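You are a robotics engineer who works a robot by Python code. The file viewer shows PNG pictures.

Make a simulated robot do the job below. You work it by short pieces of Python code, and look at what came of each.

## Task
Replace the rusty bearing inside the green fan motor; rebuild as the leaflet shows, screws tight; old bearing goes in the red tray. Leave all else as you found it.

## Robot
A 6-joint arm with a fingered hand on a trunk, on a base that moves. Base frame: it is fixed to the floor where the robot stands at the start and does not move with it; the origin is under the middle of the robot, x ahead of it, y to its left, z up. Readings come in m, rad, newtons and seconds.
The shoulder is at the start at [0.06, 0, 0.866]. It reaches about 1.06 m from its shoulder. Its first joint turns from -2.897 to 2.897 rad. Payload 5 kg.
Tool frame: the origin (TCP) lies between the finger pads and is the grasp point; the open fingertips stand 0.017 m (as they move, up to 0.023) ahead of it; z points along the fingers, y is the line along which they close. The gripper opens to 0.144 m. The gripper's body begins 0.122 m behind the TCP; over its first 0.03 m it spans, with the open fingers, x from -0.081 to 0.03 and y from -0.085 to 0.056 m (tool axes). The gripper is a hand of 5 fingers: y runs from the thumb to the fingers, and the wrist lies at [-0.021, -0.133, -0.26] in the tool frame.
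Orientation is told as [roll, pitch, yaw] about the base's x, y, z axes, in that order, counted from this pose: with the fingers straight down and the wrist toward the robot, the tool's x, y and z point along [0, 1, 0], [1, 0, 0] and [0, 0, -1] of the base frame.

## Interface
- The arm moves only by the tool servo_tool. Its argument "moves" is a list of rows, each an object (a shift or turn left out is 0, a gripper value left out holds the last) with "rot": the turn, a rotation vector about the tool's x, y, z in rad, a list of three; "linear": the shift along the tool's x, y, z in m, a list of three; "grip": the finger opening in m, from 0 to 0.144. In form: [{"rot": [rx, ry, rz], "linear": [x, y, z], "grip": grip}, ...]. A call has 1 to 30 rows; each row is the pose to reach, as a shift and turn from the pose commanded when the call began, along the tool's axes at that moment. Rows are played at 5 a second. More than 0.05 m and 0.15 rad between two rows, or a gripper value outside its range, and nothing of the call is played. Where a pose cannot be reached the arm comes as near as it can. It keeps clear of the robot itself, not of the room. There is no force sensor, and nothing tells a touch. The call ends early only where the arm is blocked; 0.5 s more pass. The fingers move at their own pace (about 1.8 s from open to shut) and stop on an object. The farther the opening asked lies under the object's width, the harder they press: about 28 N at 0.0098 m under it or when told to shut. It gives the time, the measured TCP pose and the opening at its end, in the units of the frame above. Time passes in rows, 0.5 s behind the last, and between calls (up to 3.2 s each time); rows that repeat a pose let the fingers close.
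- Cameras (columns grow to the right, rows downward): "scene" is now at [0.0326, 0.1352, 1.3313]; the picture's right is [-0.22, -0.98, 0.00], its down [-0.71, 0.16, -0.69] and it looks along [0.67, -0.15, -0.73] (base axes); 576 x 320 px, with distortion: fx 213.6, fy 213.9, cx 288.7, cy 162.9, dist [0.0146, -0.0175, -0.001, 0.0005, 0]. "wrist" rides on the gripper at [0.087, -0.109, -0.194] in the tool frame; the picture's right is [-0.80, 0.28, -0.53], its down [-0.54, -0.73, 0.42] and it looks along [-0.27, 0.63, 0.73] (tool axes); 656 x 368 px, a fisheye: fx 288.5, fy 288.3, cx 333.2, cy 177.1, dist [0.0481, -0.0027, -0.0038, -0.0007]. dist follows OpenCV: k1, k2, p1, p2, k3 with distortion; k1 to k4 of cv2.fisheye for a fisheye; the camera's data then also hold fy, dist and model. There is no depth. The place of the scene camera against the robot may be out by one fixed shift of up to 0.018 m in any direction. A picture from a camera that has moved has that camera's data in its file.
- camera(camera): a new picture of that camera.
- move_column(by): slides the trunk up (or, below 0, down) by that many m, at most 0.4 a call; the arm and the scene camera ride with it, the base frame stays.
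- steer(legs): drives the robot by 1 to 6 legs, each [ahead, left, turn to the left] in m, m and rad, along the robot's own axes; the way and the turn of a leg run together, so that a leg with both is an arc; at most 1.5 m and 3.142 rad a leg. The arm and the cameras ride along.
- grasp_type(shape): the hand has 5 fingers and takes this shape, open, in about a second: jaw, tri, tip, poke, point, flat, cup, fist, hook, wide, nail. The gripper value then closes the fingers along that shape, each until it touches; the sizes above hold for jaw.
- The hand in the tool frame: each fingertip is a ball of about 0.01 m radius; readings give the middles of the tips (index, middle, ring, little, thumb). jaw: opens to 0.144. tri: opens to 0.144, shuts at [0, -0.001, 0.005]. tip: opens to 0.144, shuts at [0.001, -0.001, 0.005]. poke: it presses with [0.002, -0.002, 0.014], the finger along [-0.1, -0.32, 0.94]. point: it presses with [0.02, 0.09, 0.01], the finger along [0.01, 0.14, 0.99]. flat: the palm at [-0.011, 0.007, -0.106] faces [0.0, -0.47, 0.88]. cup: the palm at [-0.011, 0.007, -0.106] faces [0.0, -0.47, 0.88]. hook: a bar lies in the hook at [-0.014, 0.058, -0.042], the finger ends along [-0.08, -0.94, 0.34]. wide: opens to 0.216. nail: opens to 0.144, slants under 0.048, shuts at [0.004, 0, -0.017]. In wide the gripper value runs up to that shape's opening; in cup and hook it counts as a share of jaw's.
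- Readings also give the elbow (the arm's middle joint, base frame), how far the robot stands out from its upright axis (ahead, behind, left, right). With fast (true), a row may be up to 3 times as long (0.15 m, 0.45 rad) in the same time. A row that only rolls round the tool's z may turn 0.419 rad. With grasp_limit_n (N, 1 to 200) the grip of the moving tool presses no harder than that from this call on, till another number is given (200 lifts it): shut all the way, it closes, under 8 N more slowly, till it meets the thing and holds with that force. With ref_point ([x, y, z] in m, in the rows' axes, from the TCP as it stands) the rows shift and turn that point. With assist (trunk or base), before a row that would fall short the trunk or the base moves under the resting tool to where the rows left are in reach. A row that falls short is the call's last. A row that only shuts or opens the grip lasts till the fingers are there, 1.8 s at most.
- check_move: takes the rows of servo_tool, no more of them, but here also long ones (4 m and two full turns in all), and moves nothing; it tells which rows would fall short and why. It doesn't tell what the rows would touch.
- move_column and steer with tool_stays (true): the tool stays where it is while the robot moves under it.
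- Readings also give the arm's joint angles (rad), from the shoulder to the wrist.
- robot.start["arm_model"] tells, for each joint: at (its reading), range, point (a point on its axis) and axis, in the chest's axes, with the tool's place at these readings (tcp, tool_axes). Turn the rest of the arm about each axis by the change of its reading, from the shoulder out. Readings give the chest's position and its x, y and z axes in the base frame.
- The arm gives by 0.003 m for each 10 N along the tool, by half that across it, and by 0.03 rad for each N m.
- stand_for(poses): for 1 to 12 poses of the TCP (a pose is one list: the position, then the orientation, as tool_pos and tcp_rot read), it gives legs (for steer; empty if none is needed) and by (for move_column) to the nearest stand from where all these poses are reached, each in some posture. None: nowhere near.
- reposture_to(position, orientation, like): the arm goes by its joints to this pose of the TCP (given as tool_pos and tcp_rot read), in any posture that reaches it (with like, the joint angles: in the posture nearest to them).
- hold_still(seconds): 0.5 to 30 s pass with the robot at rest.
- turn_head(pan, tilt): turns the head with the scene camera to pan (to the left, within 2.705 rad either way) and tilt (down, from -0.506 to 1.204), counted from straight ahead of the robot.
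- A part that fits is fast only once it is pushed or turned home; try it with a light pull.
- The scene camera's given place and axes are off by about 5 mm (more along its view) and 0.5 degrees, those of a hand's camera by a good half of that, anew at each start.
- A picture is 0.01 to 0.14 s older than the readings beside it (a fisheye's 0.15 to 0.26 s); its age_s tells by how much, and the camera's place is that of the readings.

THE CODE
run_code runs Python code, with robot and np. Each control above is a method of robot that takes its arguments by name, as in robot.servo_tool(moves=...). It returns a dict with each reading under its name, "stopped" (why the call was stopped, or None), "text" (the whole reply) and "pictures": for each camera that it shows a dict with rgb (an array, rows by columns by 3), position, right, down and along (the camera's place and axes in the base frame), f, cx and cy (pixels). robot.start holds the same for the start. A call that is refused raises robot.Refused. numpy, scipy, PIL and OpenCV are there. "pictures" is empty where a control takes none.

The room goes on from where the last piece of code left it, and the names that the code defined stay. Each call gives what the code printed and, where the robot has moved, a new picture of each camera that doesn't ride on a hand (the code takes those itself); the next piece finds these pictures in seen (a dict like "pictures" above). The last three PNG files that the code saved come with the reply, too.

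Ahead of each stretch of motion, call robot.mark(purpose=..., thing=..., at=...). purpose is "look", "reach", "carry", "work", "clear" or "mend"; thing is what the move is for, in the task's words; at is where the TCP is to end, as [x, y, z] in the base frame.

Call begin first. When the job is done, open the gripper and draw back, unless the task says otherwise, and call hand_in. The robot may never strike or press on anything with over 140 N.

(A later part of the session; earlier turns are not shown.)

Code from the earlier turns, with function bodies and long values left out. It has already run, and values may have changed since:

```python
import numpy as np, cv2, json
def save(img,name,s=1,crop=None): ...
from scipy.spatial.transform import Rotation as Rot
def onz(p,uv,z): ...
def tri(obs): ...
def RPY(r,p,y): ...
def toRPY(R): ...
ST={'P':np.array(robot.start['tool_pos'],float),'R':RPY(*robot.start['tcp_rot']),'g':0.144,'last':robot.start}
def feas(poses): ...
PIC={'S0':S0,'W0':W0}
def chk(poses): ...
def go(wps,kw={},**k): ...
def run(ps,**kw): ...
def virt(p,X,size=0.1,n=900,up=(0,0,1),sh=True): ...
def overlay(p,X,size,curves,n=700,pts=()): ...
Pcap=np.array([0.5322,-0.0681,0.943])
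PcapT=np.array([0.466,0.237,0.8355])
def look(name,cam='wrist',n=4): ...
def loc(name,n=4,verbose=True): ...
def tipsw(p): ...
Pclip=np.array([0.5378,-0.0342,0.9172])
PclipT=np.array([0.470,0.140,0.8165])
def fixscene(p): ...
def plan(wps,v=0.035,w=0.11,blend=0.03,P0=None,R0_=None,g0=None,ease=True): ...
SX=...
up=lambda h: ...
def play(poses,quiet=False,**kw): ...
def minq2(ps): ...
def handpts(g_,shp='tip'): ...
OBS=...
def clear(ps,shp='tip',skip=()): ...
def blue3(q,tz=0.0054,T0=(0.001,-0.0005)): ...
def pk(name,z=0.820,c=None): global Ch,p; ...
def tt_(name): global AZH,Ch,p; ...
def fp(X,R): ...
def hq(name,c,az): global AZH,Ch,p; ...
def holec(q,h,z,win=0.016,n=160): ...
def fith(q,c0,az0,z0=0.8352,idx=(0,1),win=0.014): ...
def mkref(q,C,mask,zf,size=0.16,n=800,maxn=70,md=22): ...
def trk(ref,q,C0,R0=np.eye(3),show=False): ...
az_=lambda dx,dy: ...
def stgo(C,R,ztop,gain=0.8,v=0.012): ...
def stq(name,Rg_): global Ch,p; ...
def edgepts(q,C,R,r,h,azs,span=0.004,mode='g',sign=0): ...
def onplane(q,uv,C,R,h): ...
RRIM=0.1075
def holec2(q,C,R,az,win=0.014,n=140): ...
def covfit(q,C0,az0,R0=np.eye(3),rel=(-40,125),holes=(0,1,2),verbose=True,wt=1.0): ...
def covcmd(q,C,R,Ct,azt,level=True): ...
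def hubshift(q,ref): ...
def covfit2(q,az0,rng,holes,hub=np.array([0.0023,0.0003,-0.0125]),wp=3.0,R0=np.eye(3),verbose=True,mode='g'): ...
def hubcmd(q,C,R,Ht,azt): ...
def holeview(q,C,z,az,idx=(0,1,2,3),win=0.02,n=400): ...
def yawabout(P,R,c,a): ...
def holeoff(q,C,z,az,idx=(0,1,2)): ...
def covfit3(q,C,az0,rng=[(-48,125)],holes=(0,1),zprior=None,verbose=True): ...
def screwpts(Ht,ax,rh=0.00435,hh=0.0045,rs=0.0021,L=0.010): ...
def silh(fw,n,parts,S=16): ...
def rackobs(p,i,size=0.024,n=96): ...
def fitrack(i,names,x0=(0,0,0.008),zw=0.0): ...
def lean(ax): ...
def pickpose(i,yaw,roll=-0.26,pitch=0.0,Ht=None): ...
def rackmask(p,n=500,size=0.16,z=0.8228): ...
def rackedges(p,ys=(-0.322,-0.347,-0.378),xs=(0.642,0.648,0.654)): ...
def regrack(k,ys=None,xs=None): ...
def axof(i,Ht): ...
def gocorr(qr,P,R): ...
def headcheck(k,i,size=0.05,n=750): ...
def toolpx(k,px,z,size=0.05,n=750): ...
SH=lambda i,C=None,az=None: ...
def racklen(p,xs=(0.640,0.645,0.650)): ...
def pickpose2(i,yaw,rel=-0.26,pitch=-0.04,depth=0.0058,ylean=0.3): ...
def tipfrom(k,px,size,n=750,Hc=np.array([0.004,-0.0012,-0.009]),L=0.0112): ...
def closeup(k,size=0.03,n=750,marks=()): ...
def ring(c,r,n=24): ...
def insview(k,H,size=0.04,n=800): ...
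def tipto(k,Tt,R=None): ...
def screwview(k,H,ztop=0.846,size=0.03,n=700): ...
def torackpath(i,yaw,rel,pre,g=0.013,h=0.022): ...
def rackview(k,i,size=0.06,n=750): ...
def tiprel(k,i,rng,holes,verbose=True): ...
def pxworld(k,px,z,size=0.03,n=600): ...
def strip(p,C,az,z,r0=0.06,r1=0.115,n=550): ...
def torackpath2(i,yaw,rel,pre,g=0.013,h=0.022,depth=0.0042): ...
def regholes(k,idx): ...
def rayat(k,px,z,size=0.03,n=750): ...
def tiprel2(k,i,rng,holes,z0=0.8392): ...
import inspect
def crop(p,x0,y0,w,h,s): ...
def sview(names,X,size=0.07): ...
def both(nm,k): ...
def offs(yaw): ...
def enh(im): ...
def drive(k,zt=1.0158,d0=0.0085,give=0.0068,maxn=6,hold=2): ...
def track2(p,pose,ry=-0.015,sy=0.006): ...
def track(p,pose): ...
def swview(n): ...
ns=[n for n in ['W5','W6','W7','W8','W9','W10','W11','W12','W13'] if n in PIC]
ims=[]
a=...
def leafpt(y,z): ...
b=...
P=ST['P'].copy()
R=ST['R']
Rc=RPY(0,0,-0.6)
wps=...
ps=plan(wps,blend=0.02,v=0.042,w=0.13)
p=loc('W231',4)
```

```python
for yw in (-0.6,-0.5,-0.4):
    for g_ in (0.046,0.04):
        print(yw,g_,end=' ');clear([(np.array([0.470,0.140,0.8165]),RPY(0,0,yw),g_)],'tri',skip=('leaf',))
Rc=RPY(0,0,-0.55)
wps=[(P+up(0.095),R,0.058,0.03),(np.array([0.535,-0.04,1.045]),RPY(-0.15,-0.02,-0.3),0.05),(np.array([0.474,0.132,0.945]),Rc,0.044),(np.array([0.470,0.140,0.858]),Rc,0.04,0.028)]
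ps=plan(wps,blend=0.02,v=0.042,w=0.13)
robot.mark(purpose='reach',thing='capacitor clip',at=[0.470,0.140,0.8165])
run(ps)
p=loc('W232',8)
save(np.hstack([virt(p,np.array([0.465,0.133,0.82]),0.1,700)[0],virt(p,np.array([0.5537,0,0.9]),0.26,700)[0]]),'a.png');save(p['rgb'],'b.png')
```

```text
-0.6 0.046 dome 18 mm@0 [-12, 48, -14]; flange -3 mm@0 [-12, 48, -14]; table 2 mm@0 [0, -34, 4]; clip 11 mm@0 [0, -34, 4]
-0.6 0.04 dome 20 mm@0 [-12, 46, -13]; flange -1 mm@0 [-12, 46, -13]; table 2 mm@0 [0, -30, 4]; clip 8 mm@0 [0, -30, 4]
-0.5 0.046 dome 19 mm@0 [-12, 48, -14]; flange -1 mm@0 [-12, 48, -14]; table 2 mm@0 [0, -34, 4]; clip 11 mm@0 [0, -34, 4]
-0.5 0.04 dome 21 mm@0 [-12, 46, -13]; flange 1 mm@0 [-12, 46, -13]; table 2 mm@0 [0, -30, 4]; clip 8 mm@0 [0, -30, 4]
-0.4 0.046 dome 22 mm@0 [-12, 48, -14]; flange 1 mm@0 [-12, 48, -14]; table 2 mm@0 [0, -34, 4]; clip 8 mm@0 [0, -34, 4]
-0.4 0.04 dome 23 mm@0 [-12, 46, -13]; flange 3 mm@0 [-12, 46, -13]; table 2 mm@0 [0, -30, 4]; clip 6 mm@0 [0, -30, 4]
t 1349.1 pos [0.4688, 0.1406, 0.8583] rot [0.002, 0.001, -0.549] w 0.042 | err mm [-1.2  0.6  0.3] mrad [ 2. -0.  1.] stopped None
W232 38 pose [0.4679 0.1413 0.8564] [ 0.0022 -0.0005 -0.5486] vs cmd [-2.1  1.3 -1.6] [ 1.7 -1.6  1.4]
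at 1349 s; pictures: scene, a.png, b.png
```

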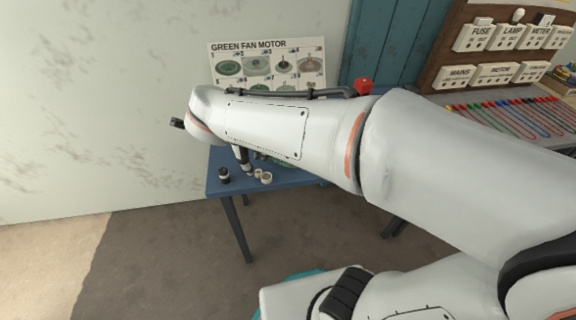

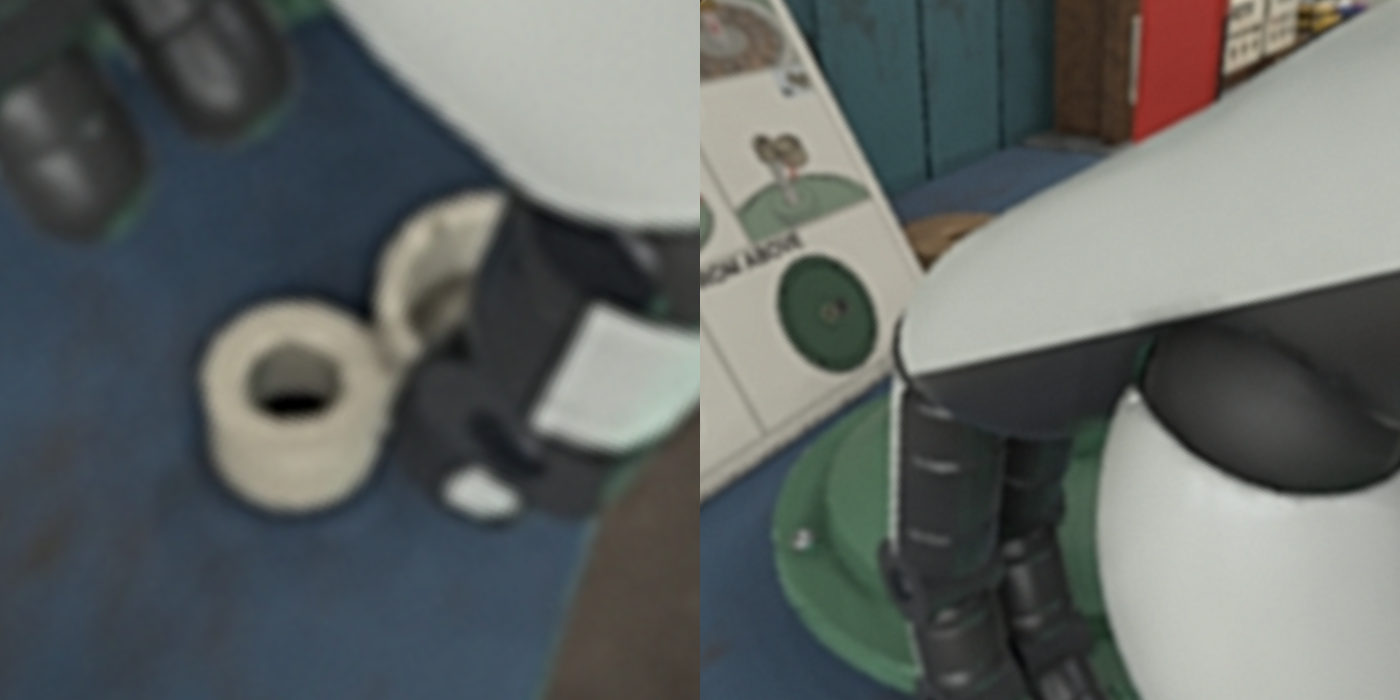

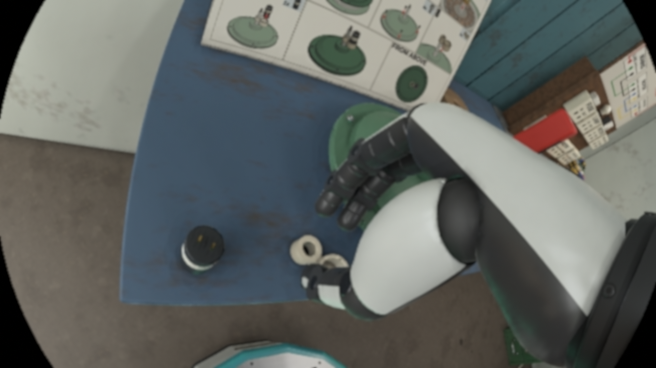

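```python
def cyl(c,r,z): 
    a=np.linspace(0,2*np.pi,72,endpoint=False);return np.c_[c[0]+r*np.cos(a),c[1]+r*np.sin(a),np.full(72,z)]
im,bk,fw=virt(p,np.array([0.465,0.133,0.82]),0.1,700)
u1=bk(294,378)
im2,bk2,fw2=virt(PIC['W227'],np.array([0.458,0.128,0.815]),0.09,500)
u2=bk2(275,345);u3=bk2(171,203)
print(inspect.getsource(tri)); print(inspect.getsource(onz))
for z in (0.814,0.816,0.818,0.82): print(z,onz(p,u1,z),onz(PIC['W227'],u2,z))
for z in (0.816,0.82,0.824): print(z,onz(PIC['W227'],u3,z))
rc=onz(p,u1,0.816);cc=onz(PIC['W227'],u3,0.822)+(onz(p,u1,0.816)-onz(PIC['W227'],u2,0.816))
def clipcurves(rc,cc,z0=0.8): return [cyl(rc,0.0135,z0+0.016),cyl(rc,0.0065,z0+0.016),cyl(rc,0.0135,z0),cyl(cc,0.0175,z0+0.022),cyl(cc,0.0175,z0)]
save(np.hstack([overlay(PIC[n],np.array([0.460,0.13,0.815]),0.09,clipcurves(rc,cc),500) for n in ['W232','W227','W226']]),'a.png')
print(rc,cc)
```

```text
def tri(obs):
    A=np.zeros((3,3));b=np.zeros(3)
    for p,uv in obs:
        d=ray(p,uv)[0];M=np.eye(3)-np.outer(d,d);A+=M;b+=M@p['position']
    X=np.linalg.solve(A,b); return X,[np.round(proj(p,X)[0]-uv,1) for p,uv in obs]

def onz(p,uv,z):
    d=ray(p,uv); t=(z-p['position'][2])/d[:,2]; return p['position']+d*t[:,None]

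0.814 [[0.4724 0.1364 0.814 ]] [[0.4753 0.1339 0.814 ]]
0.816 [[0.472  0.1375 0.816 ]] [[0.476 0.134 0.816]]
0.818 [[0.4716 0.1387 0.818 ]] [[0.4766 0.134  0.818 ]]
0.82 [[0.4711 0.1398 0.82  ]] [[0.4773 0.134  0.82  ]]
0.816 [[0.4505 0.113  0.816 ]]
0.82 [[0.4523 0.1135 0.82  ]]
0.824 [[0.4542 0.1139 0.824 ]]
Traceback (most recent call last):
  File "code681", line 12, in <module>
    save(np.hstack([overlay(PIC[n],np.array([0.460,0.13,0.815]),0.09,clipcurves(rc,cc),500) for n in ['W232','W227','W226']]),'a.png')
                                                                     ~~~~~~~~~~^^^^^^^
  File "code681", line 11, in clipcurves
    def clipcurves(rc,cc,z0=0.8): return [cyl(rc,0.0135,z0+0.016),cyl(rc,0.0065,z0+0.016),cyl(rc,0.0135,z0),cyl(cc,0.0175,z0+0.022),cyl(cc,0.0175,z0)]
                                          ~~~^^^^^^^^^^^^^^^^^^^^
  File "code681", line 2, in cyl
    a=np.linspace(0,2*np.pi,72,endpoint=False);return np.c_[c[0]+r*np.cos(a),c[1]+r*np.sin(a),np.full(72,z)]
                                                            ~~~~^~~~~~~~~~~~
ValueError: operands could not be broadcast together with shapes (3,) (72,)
at 1349 s; pictures: none, as the robot has not moved
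```

```python
rc=onz(p,u1,0.816)[0];cc=onz(PIC['W227'],u3,0.822)[0]+(onz(p,u1,0.816)-onz(PIC['W227'],u2,0.816))[0]
save(np.hstack([overlay(PIC[n],np.array([0.460,0.13,0.815]),0.09,clipcurves(rc,cc),500) for n in ['W232','W227','W225']]),'a.png')
print(rc,cc)
```

```text
[0.472  0.1375 0.816 ] [0.4493 0.1173 0.822 ]
at 1349 s; pictures: a.png
```

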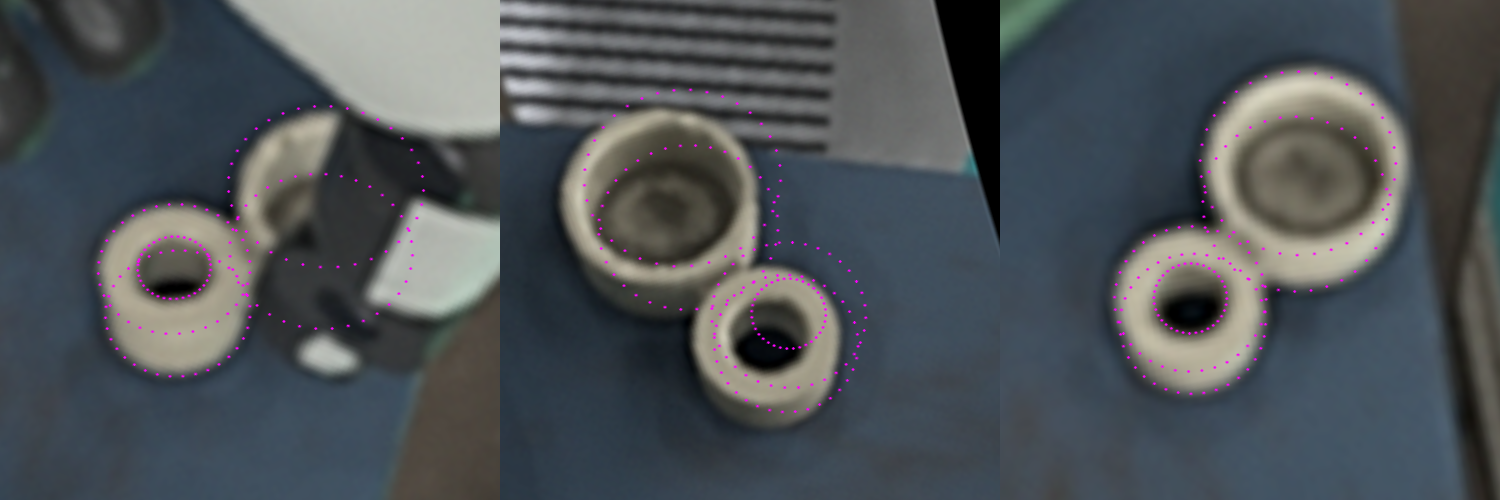

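```python
cc=np.array([0.4485,0.1175,0.822])
for yw in (-0.55,-0.45,-0.35):
    for g_ in (0.036,0.033):
        for roll in (0,):
            Pq=np.array([0.472,0.1375,0.8165]);Rq=RPY(roll,0,yw)
            S_=handpts(g_,'tri');Xq=Pq+S_[:,:3]@Rq.T
            def dc(c,r,h):
                dr=np.linalg.norm(Xq[:,:2]-c[:2],axis=1)-r;dz=Xq[:,2]-h;return (np.hypot(np.maximum(dr,0),np.maximum(dz,0))-S_[:,3]).min()*1000
            print(yw,g_,'ring',round(dc(rc,0.0135,0.816),1),'cup',round(dc(cc,0.018,0.822),1),end=' ');clear([(Pq,Rq,g_)],'tri',skip=('leaf','clip'))
print([ (k) for k in OBS])
for pit in (0.1,0.2):
    Pq=np.array([0.472,0.1375,0.8165]);Rq=Rot.from_euler('z',-0.5).as_matrix()@RPY(0,pit,0)
    print('pitch',pit,Rq[:,2],end=' ');clear([(Pq,Rq,0.036)],'tri',skip=('leaf','clip'))
```

```text
-0.55 0.036 ring 4.0 cup 5.9 dome 18 mm@0 [-12, 45, -13]; flange -2 mm@0 [-12, 45, -13]; table 2 mm@0 [0, -28, 4]
-0.55 0.033 ring 2.5 cup 5.1 dome 19 mm@0 [-12, 44, -12]; flange -1 mm@0 [-12, 44, -12]; table 2 mm@0 [0, -27, 4]
-0.45 0.036 ring 4.0 cup 3.5 dome 20 mm@0 [-12, 45, -13]; flange -0 mm@0 [-12, 45, -13]; table 2 mm@0 [0, -28, 4]
-0.45 0.033 ring 2.5 cup 2.8 dome 21 mm@0 [-12, 44, -12]; flange 1 mm@0 [-12, 44, -12]; table 2 mm@0 [0, -27, 4]
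-0.35 0.036 ring 4.0 cup 0.9 dome 22 mm@0 [-36, 35, -58]; flange 2 mm@0 [-12, 45, -13]; table 2 mm@0 [0, -28, 4]
-0.35 0.033 ring 2.5 cup 0.3 dome 22 mm@0 [-36, 35, -58]; flange 3 mm@0 [-12, 44, -12]; table 2 mm@0 [0, -27, 4]
['shaft', 'dome', 'flange', 'table', 'cap', 'clip', 'block', 'red', 'yel', 'leaf']
pitch 0.1 [-0.0896  0.0487 -0.9948] dome 17 mm@0 [-36, 35, -58]; flange -2 mm@0 [-11, 44, -28]; table -1 mm@0 [12, 28, 5]
pitch 0.2 [-0.1764  0.0961 -0.9796] dome 10 mm@0 [-36, 35, -58]; flange -4 mm@0 [-11, 44, -28]; table -4 mm@0 [12, 28, 5]
at 1349 s; pictures: none, as the robot has not moved
```

```python
Rc=RPY(0,0,-0.45);Pg=np.array([0.4712,0.1377,0.8168])
go([(Pg+up(0.022),Rc,0.036,0.014),(Pg,Rc,0.036,0.009)],blend=0.004,v=0.014,w=0.06)
p=loc('W233',6)
save(np.hstack([overlay(p,np.array([0.465,0.133,0.82]),0.1,clipcurves(rc,cc),700),virt(p,np.array([0.49,0.11,0.83]),0.12,700)[0]]),'a.png')
print(tipsw(p) if False else ST['last']['fingertips'])
```

```text
t 1350.9 pos [0.4699, 0.1416, 0.8213] rot [-0.003, -0.018, -0.442] w 0.036 | err mm [-1.3  3.9  4.5] mrad [-10. -15.   8.] stopped None
W233 34 pose [0.4703 0.1415 0.8201] [-0.0022 -0.0208 -0.4414] vs cmd [-0.9  3.8  3.3] [-10.9 -17.8   8.6]
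[[0.0125, 0.0274, 0.0053], [-0.0125, 0.0267, 0.0053], [-0.0356, -0.0102, -0.0793], [-0.0522, -0.0121, -0.0877], [-0.0001, -0.0287, 0.0042]]
at 1351 s; pictures: scene, a.png
```

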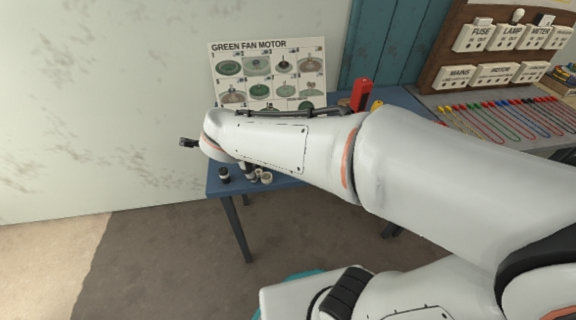

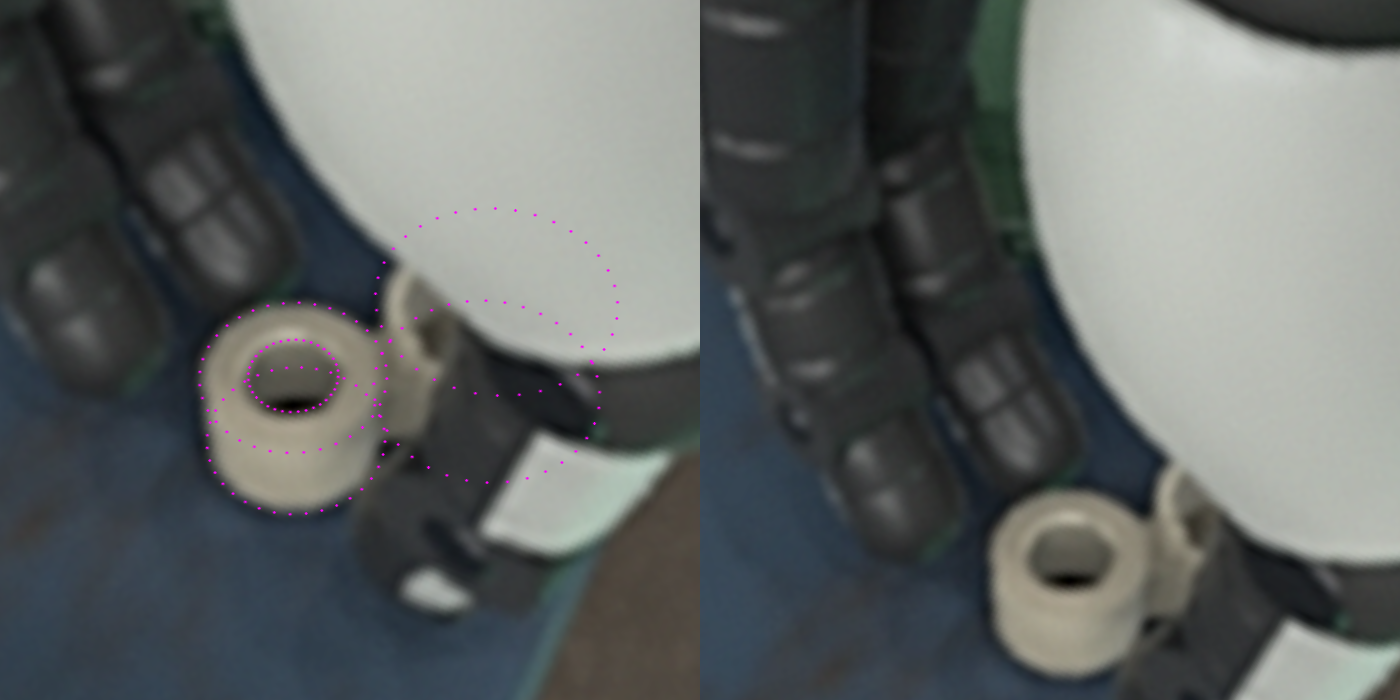

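```python
Pg=np.array([0.4703,0.1398,0.8168])
r=play([(Pg+up(0.003),Rc,0.027),(Pg+up(0.002),Rc,0.027),(Pg,Rc,0.027),(Pg,Rc,0.027)],grasp_limit_n=20)
r=play([(Pg,Rc,0.008)]*3,grasp_limit_n=20)
p=loc('W234',6)
save(np.hstack([overlay(p,np.array([0.465,0.133,0.82]),0.1,clipcurves(rc,cc),700),virt(PIC['W12'],PIC['W12']['tcp']+[-0.005,-0.007,0.003],0.1,700)[0]]),'a.png')
print(ST['last']['fingertips'])
```

```text
t 1351.9 pos [0.4698, 0.139, 0.8171] rot [0.002, 0.003, -0.45] w 0.0266 | err mm [-0.5 -0.8  0.3] mrad [ 3.  2. -0.] stopped None
t 1353.6 pos [0.47, 0.1396, 0.8177] rot [0.002, 0.003, -0.45] w 0.0157 | err mm [-0.3 -0.2  0.9] mrad [ 3.  2. -0.] stopped None
W234 32 pose [0.4699 0.1399 0.8165] [ 0.0022  0.002  -0.451 ] vs cmd [-0.4  0.1 -0.3] [ 2.8  0.9 -1. ]
[[0.0127, 0.0167, 0.0046], [-0.0126, 0.0178, 0.0049], [-0.0349, -0.0096, -0.0908], [-0.0523, -0.0084, -0.0994], [0.0003, -0.0186, 0.0045]]
at 1354 s; pictures: scene, a.png
```

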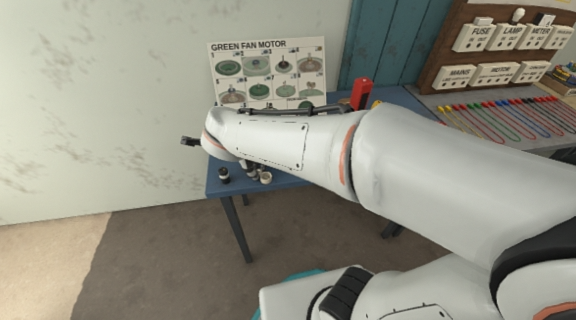

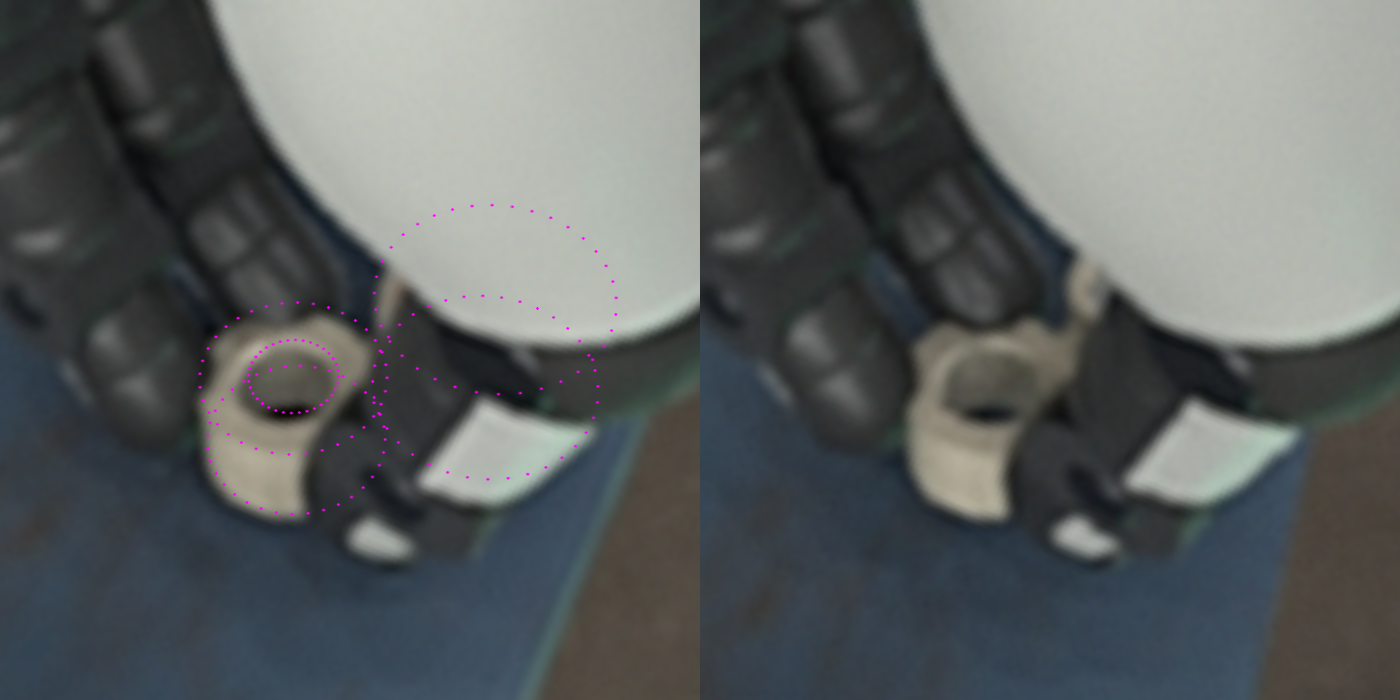

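```python
P=ST['P'].copy();R=ST['R']
Rk=RPY(0,0,0.2)
wps=[(P+[-0.001,0.002,0.035],R,None,0.015),(np.array([0.49,0.11,0.95]),RPY(0,0,-0.25),None),(np.array([0.545,0.015,1.004]),RPY(0,0,0.15),None),(np.array([0.5545,0.0,1.0]),Rk,None,0.015)]
ps=plan(wps,blend=0.02,v=0.035,w=0.12);print(len(ps),feas(ps),minq2(ps));clear(ps,'tri',skip=('clip','leaf'))
for P_,R_,g_ in ps: print(np.round(P_,3),np.round(toRPY(R_)[2],2))
print(feas([(np.array([0.5537,0,z]),Rk,None) for z in (1.0,0.96,0.917)]));clear([(np.array([0.5537,0,z]),Rk,0.046) for z in (0.96,0.917)],'tri',skip=('clip','leaf'))
```

```text
13 (np.float64(4.279353009214305e-06), np.float64(0.09211665125822478), np.float64(0.28810831842853335), array([ 0.1278, -0.2182,  0.    ,  1.7833, -0.0741,  1.1395, -0.7108])) -0.3714243691427618
shaft 26 mm@8 [-12, 14, 5]; dome 31 mm@0 [-36, 35, -58]; flange 11 mm@0 [-12, 34, -9]; table 10 mm@0 [0, -14, 4]
[0.47  0.14  0.825] -0.45
[0.47  0.141 0.84 ] -0.45
[0.471 0.139 0.859] -0.45
[0.476 0.132 0.882] -0.39
[0.482 0.122 0.912] -0.33
[0.489 0.112 0.941] -0.27
[0.5   0.092 0.96 ] -0.18
[0.515 0.068 0.974] -0.07
[0.529 0.043 0.988] 0.03
[0.542 0.02  1.001] 0.14
[0.551 0.005 1.001] 0.18
[0.554 0.001 1.   ] 0.2
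[0.554 0.    1.   ] 0.2
(np.float64(6.885712751411514e-06), np.float64(0.08842544789076487), np.float64(1.8381234359101333), array([ 0.128 , -0.2204,  0.    ,  1.9871,  0.0405,  0.9057, -0.7066]))
shaft 15 mm@0 [0, -34, 4]; dome 38 mm@1 [0, -34, 4]
at 1354 s; pictures: none, as the robot has not moved
```

```python
robot.mark(purpose='carry',thing='capacitor clip onto the motor shaft',at=[0.5545,0.0,0.917])
run(ps,grasp_limit_n=20)
p=loc('W235',8);S=fixscene(look('sK20','scene',10))
print(ST['last']['fingertips'])
SHT=np.array([0.5537,-0.0004,0.944])
save(np.hstack([overlay(p,SHT+up(0.012),0.1,[cyl(SHT,0.006,0.944),cyl(SHT,0.0075,0.901),cyl(SHT,0.025,0.8817)],700),overlay(S,SHT+up(0.012),0.14,[cyl(SHT,0.006,0.944)],700)]),'a.png');save(p['rgb'],'b.png')
```

```text
t 1356.6 pos [0.5533, 0.0, 0.9999] rot [0.002, 0.004, 0.2] w 0.0152 | err mm [-1.2  0.  -0.1] mrad [ 1.  4. -0.] stopped None
W235 29 pose [ 0.5534 -0.0003  0.9997] [0.001  0.0015 0.1997] vs cmd [-1.1 -0.3 -0.3] [ 0.7  1.6 -0.3]
[[0.0127, 0.0167, 0.0046], [-0.0126, 0.0178, 0.0049], [-0.0358, -0.0068, -0.0929], [-0.0518, -0.008, -0.0997], [0.0003, -0.0186, 0.0045]]
at 1357 s; pictures: scene, a.png, b.png
```

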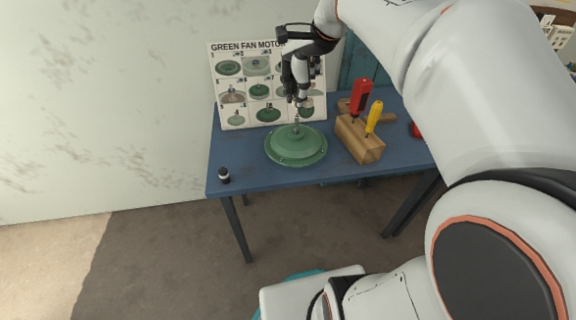

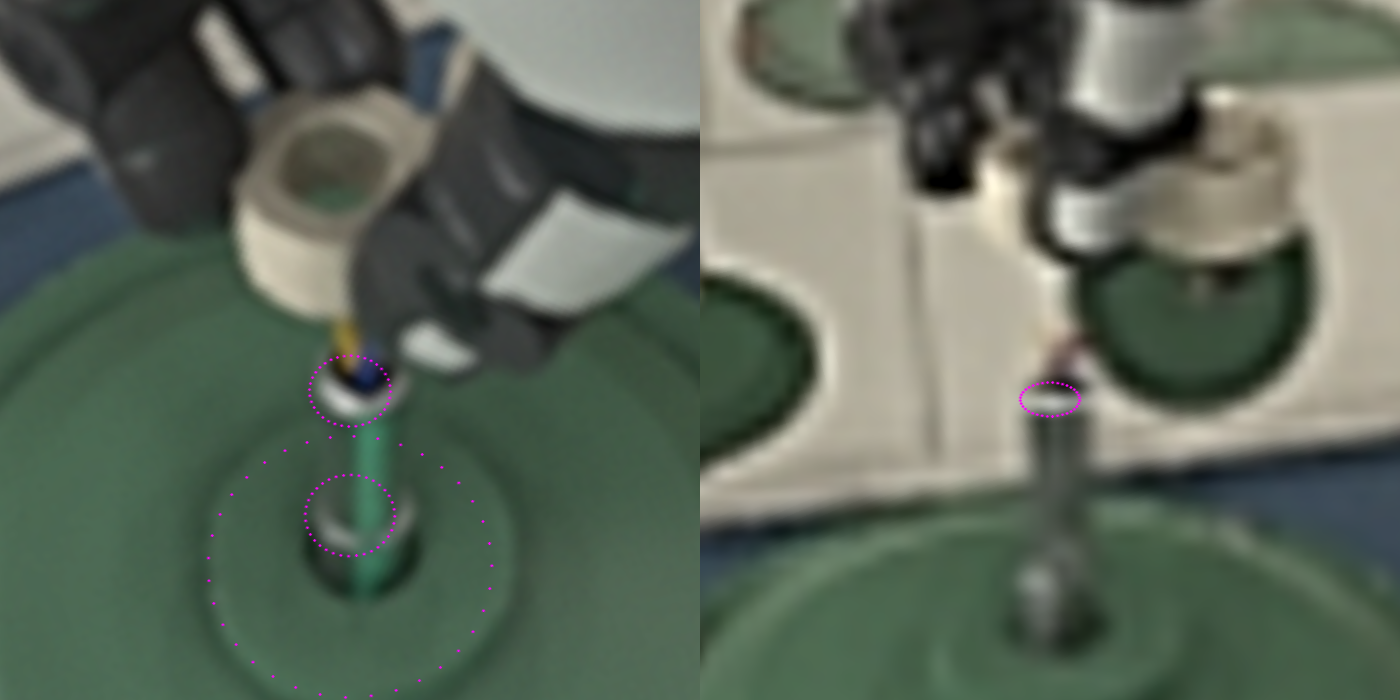

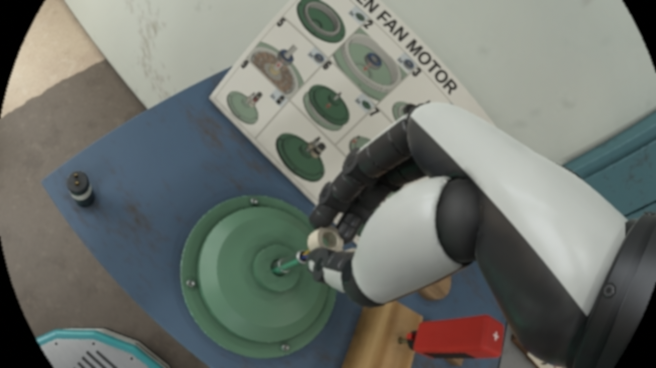

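```python
im,bk,fw=virt(p,SHT+up(0.012),0.1,700)
top=onz(p,bk(361,381),0.944)[0];hub=onz(p,bk(362,563),0.8817)[0];sho=onz(p,bk(361,512),0.901)[0]
print('top',top,'hub',hub,'shoulder',sho)
q=PIC['W234'];im2,bk2,_=virt(q,np.array([0.465,0.133,0.82]),0.1,700)
rw=onz(q,bk2(291,385),0.816)[0];rt=q['pose'][1].T@(rw-q['pose'][0]);print('ring top in tool',rt*1000)
rnow=onz(p,bk(336,167),(p['pose'][0]+p['pose'][1]@rt)[2])[0];print('now',rnow,p['pose'][1].T@(rnow-p['pose'][0])*1000)
def ringcurves(p,rt,tilt=np.eye(3)):
    out=[]
    for r_,dz in ((0.0135,0),(0.0065,0),(0.0135,0.016),(0.0065,0.016)):
        c=cyl((0,0),r_,dz)@tilt.T+rt;out.append(p['pose'][0]+c@p['pose'][1].T)
    return out
save(np.hstack([overlay(z,z['pose'][0]+z['pose'][1]@(rt+[0,0,0.008]),0.05,ringcurves(z,rt),500) for z in (PIC['W234'],p)]+[overlay(p,top,0.05,[cyl(top,0.006,0.944)],500)]),'a.png')
```

```text
top [ 0.5543 -0.0026  0.944 ] hub [ 0.5524 -0.0022  0.8817] shoulder [ 0.5532 -0.0023  0.901 ]
ring top in tool [0.1308 1.8558 0.5042]
now [0.5554 0.0006 0.9992] [0.4895 2.1171 0.5035]
at 1357 s; pictures: a.png
```

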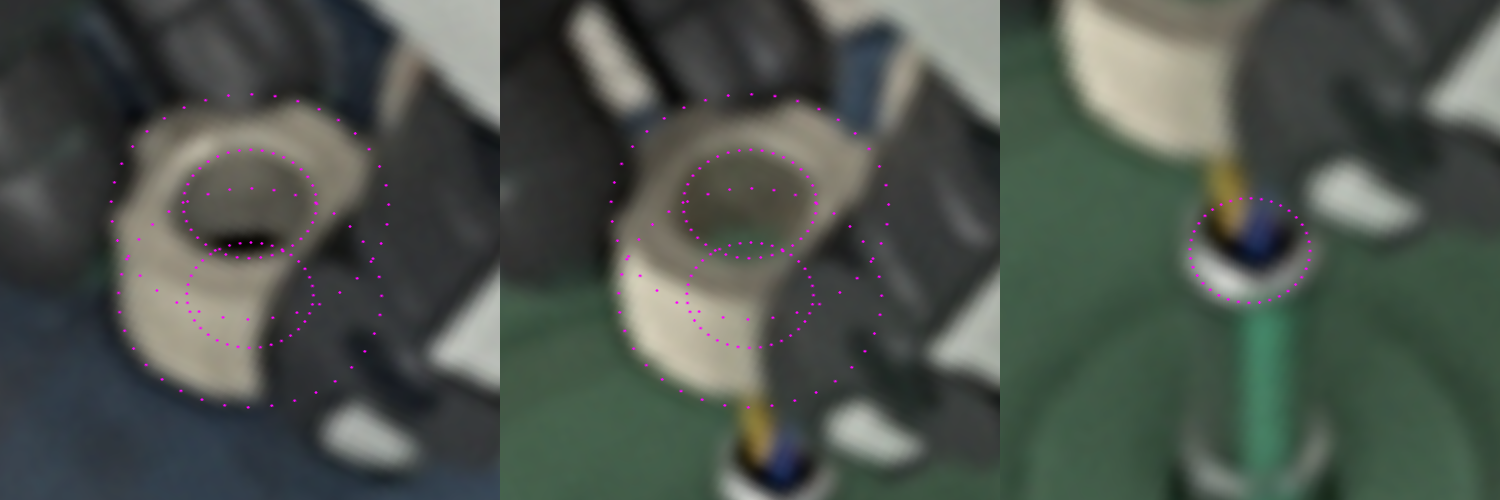

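```python
ims=[]
for k in 'DAB':
    ims.append(overlay(p,SX[k],0.03,[],400,[SX[k]]))
ims2=[overlay(S,SX[k],0.05,[],400,[SX[k]]) for k in 'DAB']
ims3=[overlay(fixscene(PIC['sH20']),SX[k],0.05,[],400,[SX[k]]) for k in 'DAB']
save(np.vstack([np.hstack(ims),np.hstack(ims2),np.hstack(ims3)]),'a.png')
print(p['position'],RRIM)
```

```text
[0.4325 0.0648 1.1924] 0.1075
at 1357 s; pictures: a.png
```

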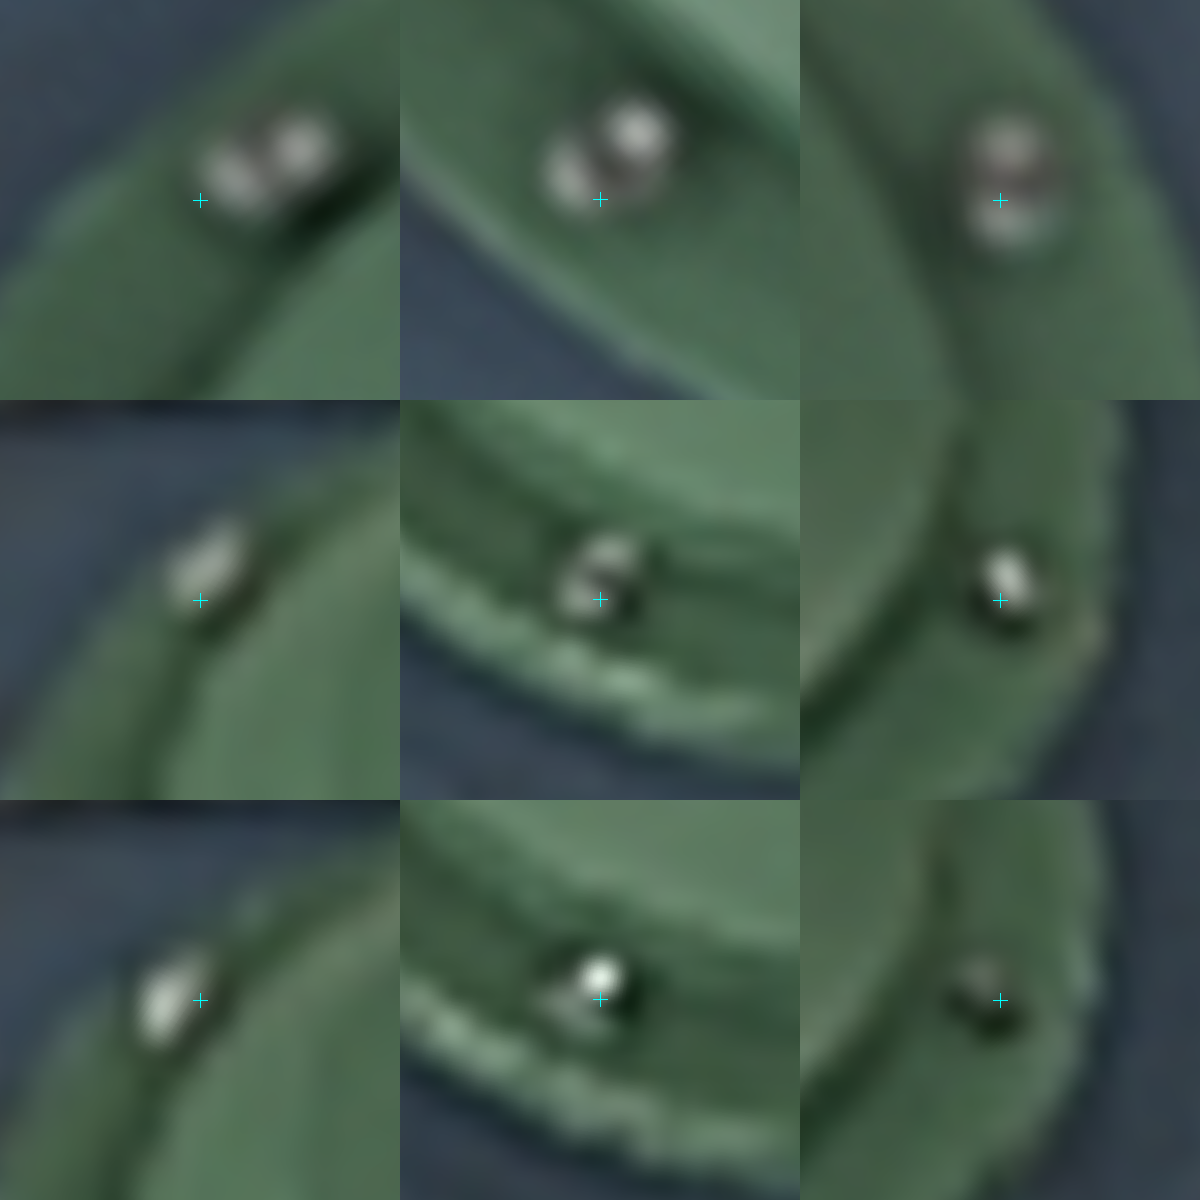

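```python
new={}
for k,uv in zip('DAB',[(267,166),(208,162),(208,180)]):
    im,bk,fw=virt(p,SX[k],0.03,400);new[k]=onz(p,bk(*uv),0.8435)[0];print(k,np.round((new[k]-SX[k])*1000,1))
c_new=(new['D']+new['B'])/2;print('centre DB',c_new,'dist',np.linalg.norm(new['D']-new['B'])/2,np.linalg.norm(new['A']-c_new),'az',np.degrees(np.arctan2(*(new['D']-new['B'])[1::-1])))
try:
    C_,R_,az_=covfit3(p,[c_new[0],c_new[1],0.8388],np.radians(49),rng=[(-10,200)],holes=(0,1,2))
except Exception as e: print(e)
for z in (0.8817,0.878,0.875): print(z,onz(p,virt(p,SHT+up(0.012),0.1,700)[1](362,563),z))
save(overlay(p,c_new+up(0.02),0.25,[cyl(c_new,0.1075,0.8388),cyl(c_new,0.0863,0.8498),cyl(c_new,0.066,0.8623),cyl(c_new,0.026,0.8817),cyl(c_new,0.0075,0.901),cyl(c_new,0.006,0.944)],1200),'a.png')
```

```text
D [ 3.1 -4.9  0. ]
A [ 2.8 -0.8  0. ]
B [ 0.  -1.7  0. ]
centre DB [ 0.5552 -0.0036  0.8435] dist 0.09688117727532933 0.09732234989244884 az 48.438668089375454
C [ 0.5551 -0.0036  0.8398] az 48.19 normal deg [-0.05  0.11] res [ 1.24 -1.69 -0.   -1.36 -0.51 -2.27] 0.448
0.8817 [[ 0.5524 -0.0022  0.8817]]
0.878 [[ 0.5538 -0.003   0.878 ]]
0.875 [[ 0.555  -0.0036  0.875 ]]
at 1357 s; pictures: a.png
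```

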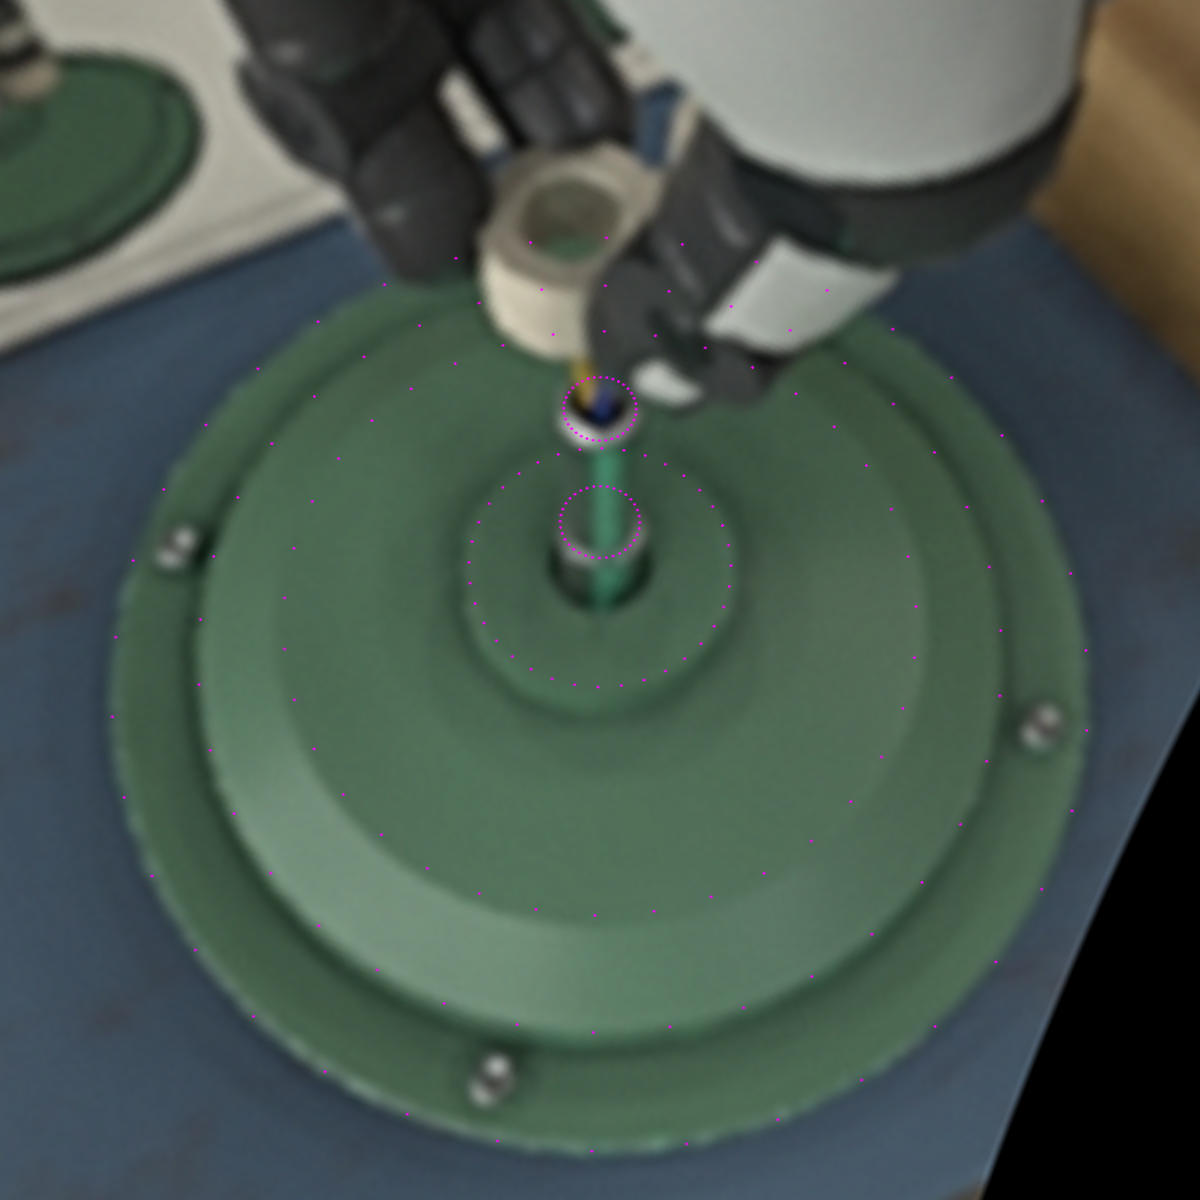

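```python
CS=np.array([0.5551,-0.0036,0.0])
P=ST['P'].copy();R=ST['R']
Pn=P+[-0.0003,-0.0039,0]
run([(P+[-0.0002,-0.003,-0.008],R,None),(Pn+up(-0.018),R,None),(Pn+up(-0.027),R,None),(Pn+up(-0.033),R,None)],grasp_limit_n=20)
def clipview(nm):
    p=loc(nm,8);S=fixscene(look('s'+nm,'scene',10))
    rw=p['pose'][0]+p['pose'][1]@rt;print('ring - shaft',np.round((rw-CS)[:2]*1000,1),'ring bottom z',round(rw[2]-0.016,4),ST['last']['fingertips'][0],ST['last']['fingertips'][4])
    Y=CS+up(rw[2]-0.02)
    save(np.hstack([overlay(p,Y,0.09,ringcurves(p,rt)+[cyl(CS,0.008,0.901),cyl(CS,0.0265,0.8817)],700),overlay(S,Y,0.1,[],700)]),'a.png');return p,S
rt=np.array([0.0003,0.002,0.0005])
p,S=clipview('W236')
```

```text
t 1357.9 pos [0.5529, -0.0042, 0.9657] rot [0.002, 0.004, 0.2] w 0.0149 | err mm [-1.3 -0.3 -1.3] mrad [ 1.  4. -0.] stopped None
W236 30 pose [ 0.5537 -0.004   0.966 ] [-0.0001  0.0019  0.1979] vs cmd [-0.5 -0.1 -1. ] [-0.5  1.8 -2.1]
ring - shaft [0.5 0.3] ring bottom z 0.9495 [0.0127, 0.0167, 0.0046] [0.0003, -0.0186, 0.0045]
at 1358 s; pictures: scene, a.png
```

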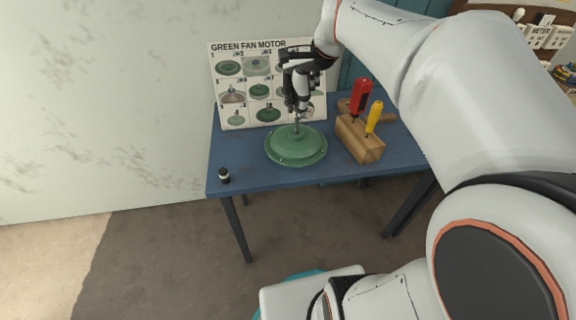

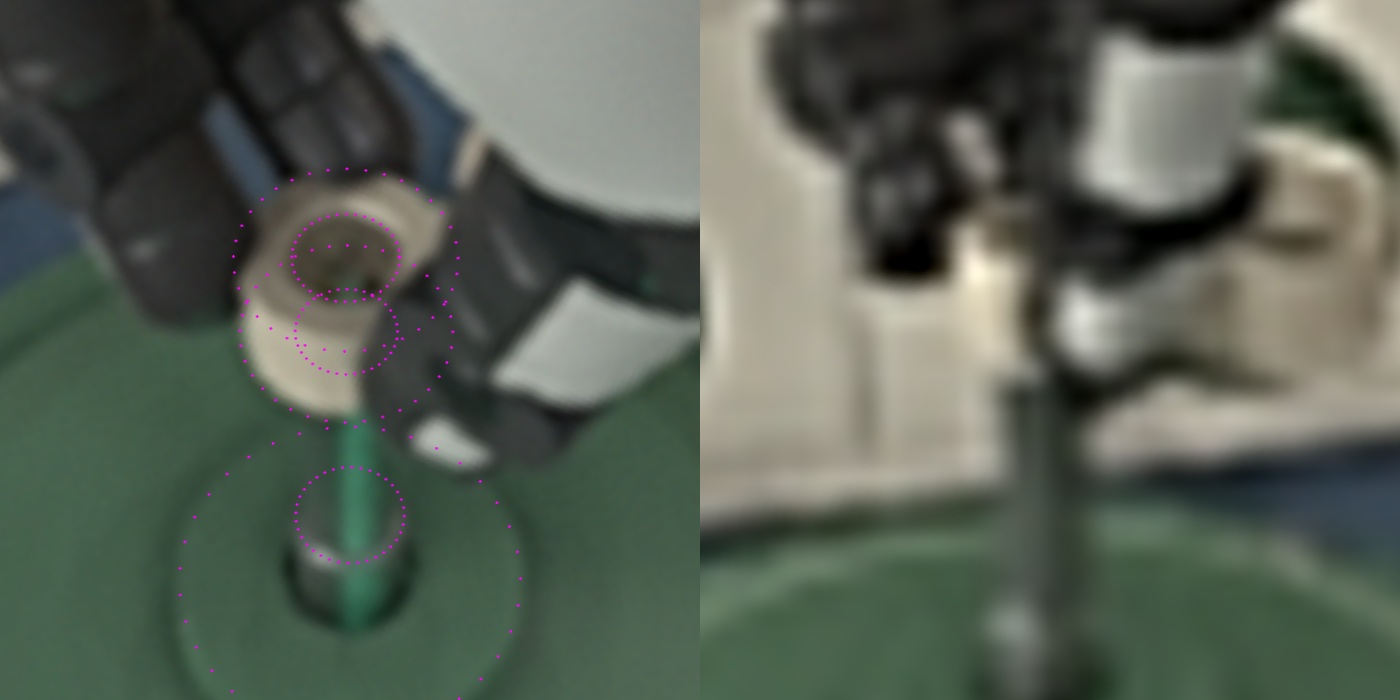

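```python
P=ST['P']+[-0.0003,-0.0003,0];R=ST['R']
run([(P+up(-d),R,None) for d in (0.003,0.006,0.009,0.012,0.015)],grasp_limit_n=20)
p,S=clipview('W237')
```

```text
t 1359.3 pos [0.553, -0.0047, 0.9511] rot [0.002, 0.002, 0.2] w 0.0148 | err mm [-0.9 -0.5 -0.9] mrad [ 2.  2. -0.] stopped None
W237 29 pose [ 0.5535 -0.0047  0.9504] [-0.0003  0.0017  0.1981] vs cmd [-0.4 -0.5 -1.6] [-0.6  1.6 -1.9]
ring - shaft [ 0.3 -0.4] ring bottom z 0.9339 [0.0127, 0.0167, 0.0046] [-0.0013, -0.0179, 0.0045]
at 1359 s; pictures: scene, a.png
```

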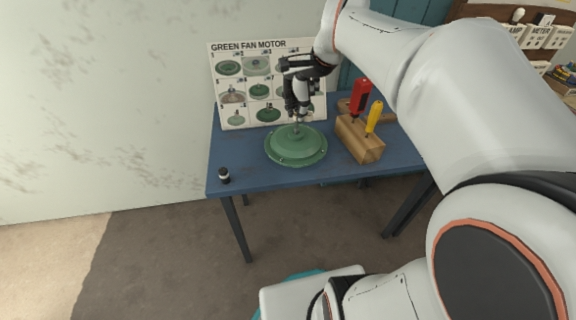

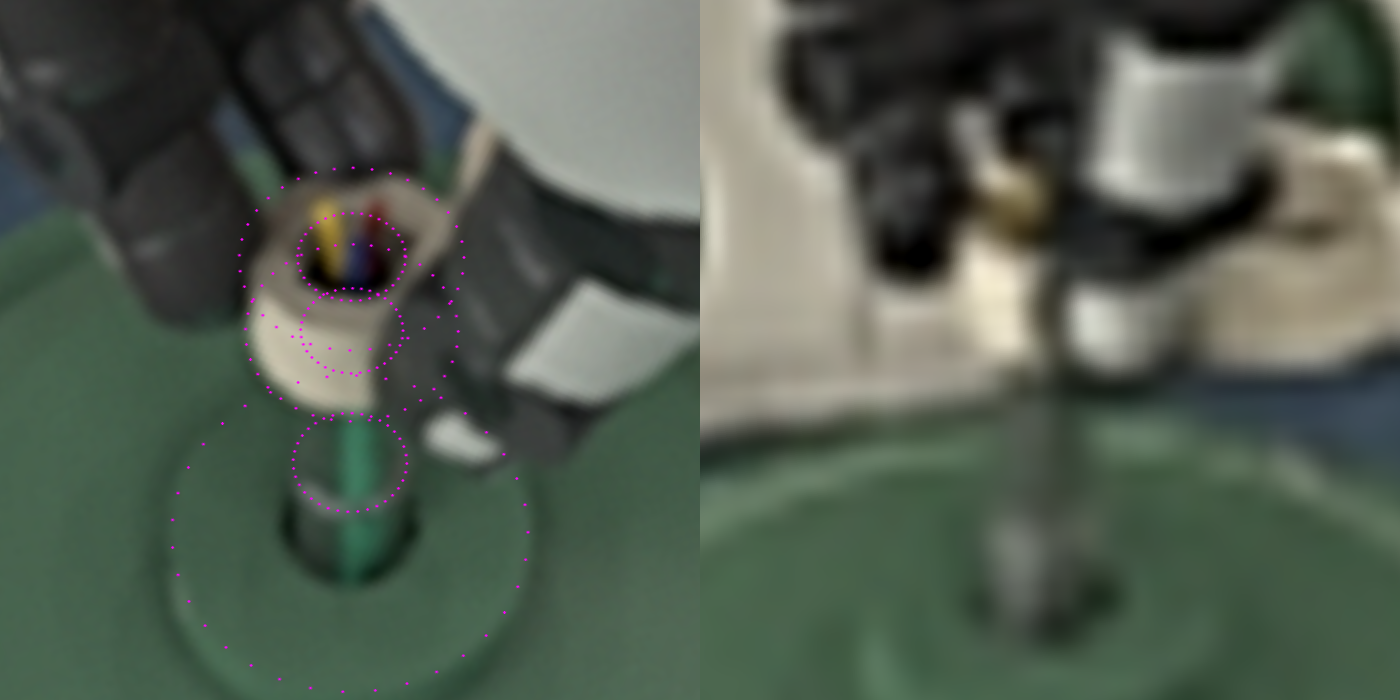

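```python
P=ST['P']+[0.0005,0,0];R=ST['R']
robot.mark(purpose='work',thing='press the capacitor clip home on the shaft',at=[P[0],P[1],0.915])
run([(np.array([P[0],P[1],z]),R,None) for z in (0.945,0.937,0.929,0.923,0.919,0.916,0.914,0.914)],grasp_limit_n=20)
p,S=clipview('W238');print(p['raw'][0])
save(np.hstack([virt(PIC['W10'],np.array([0.541,-0.0344,0.91]),0.09,700)[0],virt(p,CS+up(0.91),0.09,700)[0]]),'b.png')
```

```text
t 1361.4 pos [0.553, -0.0045, 0.9174] rot [-0.001, 0.0, 0.2] w 0.0141 | err mm [-1.4 -0.3  3.4] mrad [-1. -0.  0.] stopped None
W238 26 pose [ 0.5543 -0.0047  0.916 ] [-0.001  -0.0019  0.1988] vs cmd [-0.1 -0.5  2. ] [-0.6 -2.1 -1.2]
ring - shaft [ 1.1 -0.4] ring bottom z 0.8995 [0.0131, 0.0141, 0.0043] [0.0002, -0.018, 0.0043]
[ 0.5544 -0.0056  0.9169]
at 1361 s; pictures: scene, a.png, b.png
```

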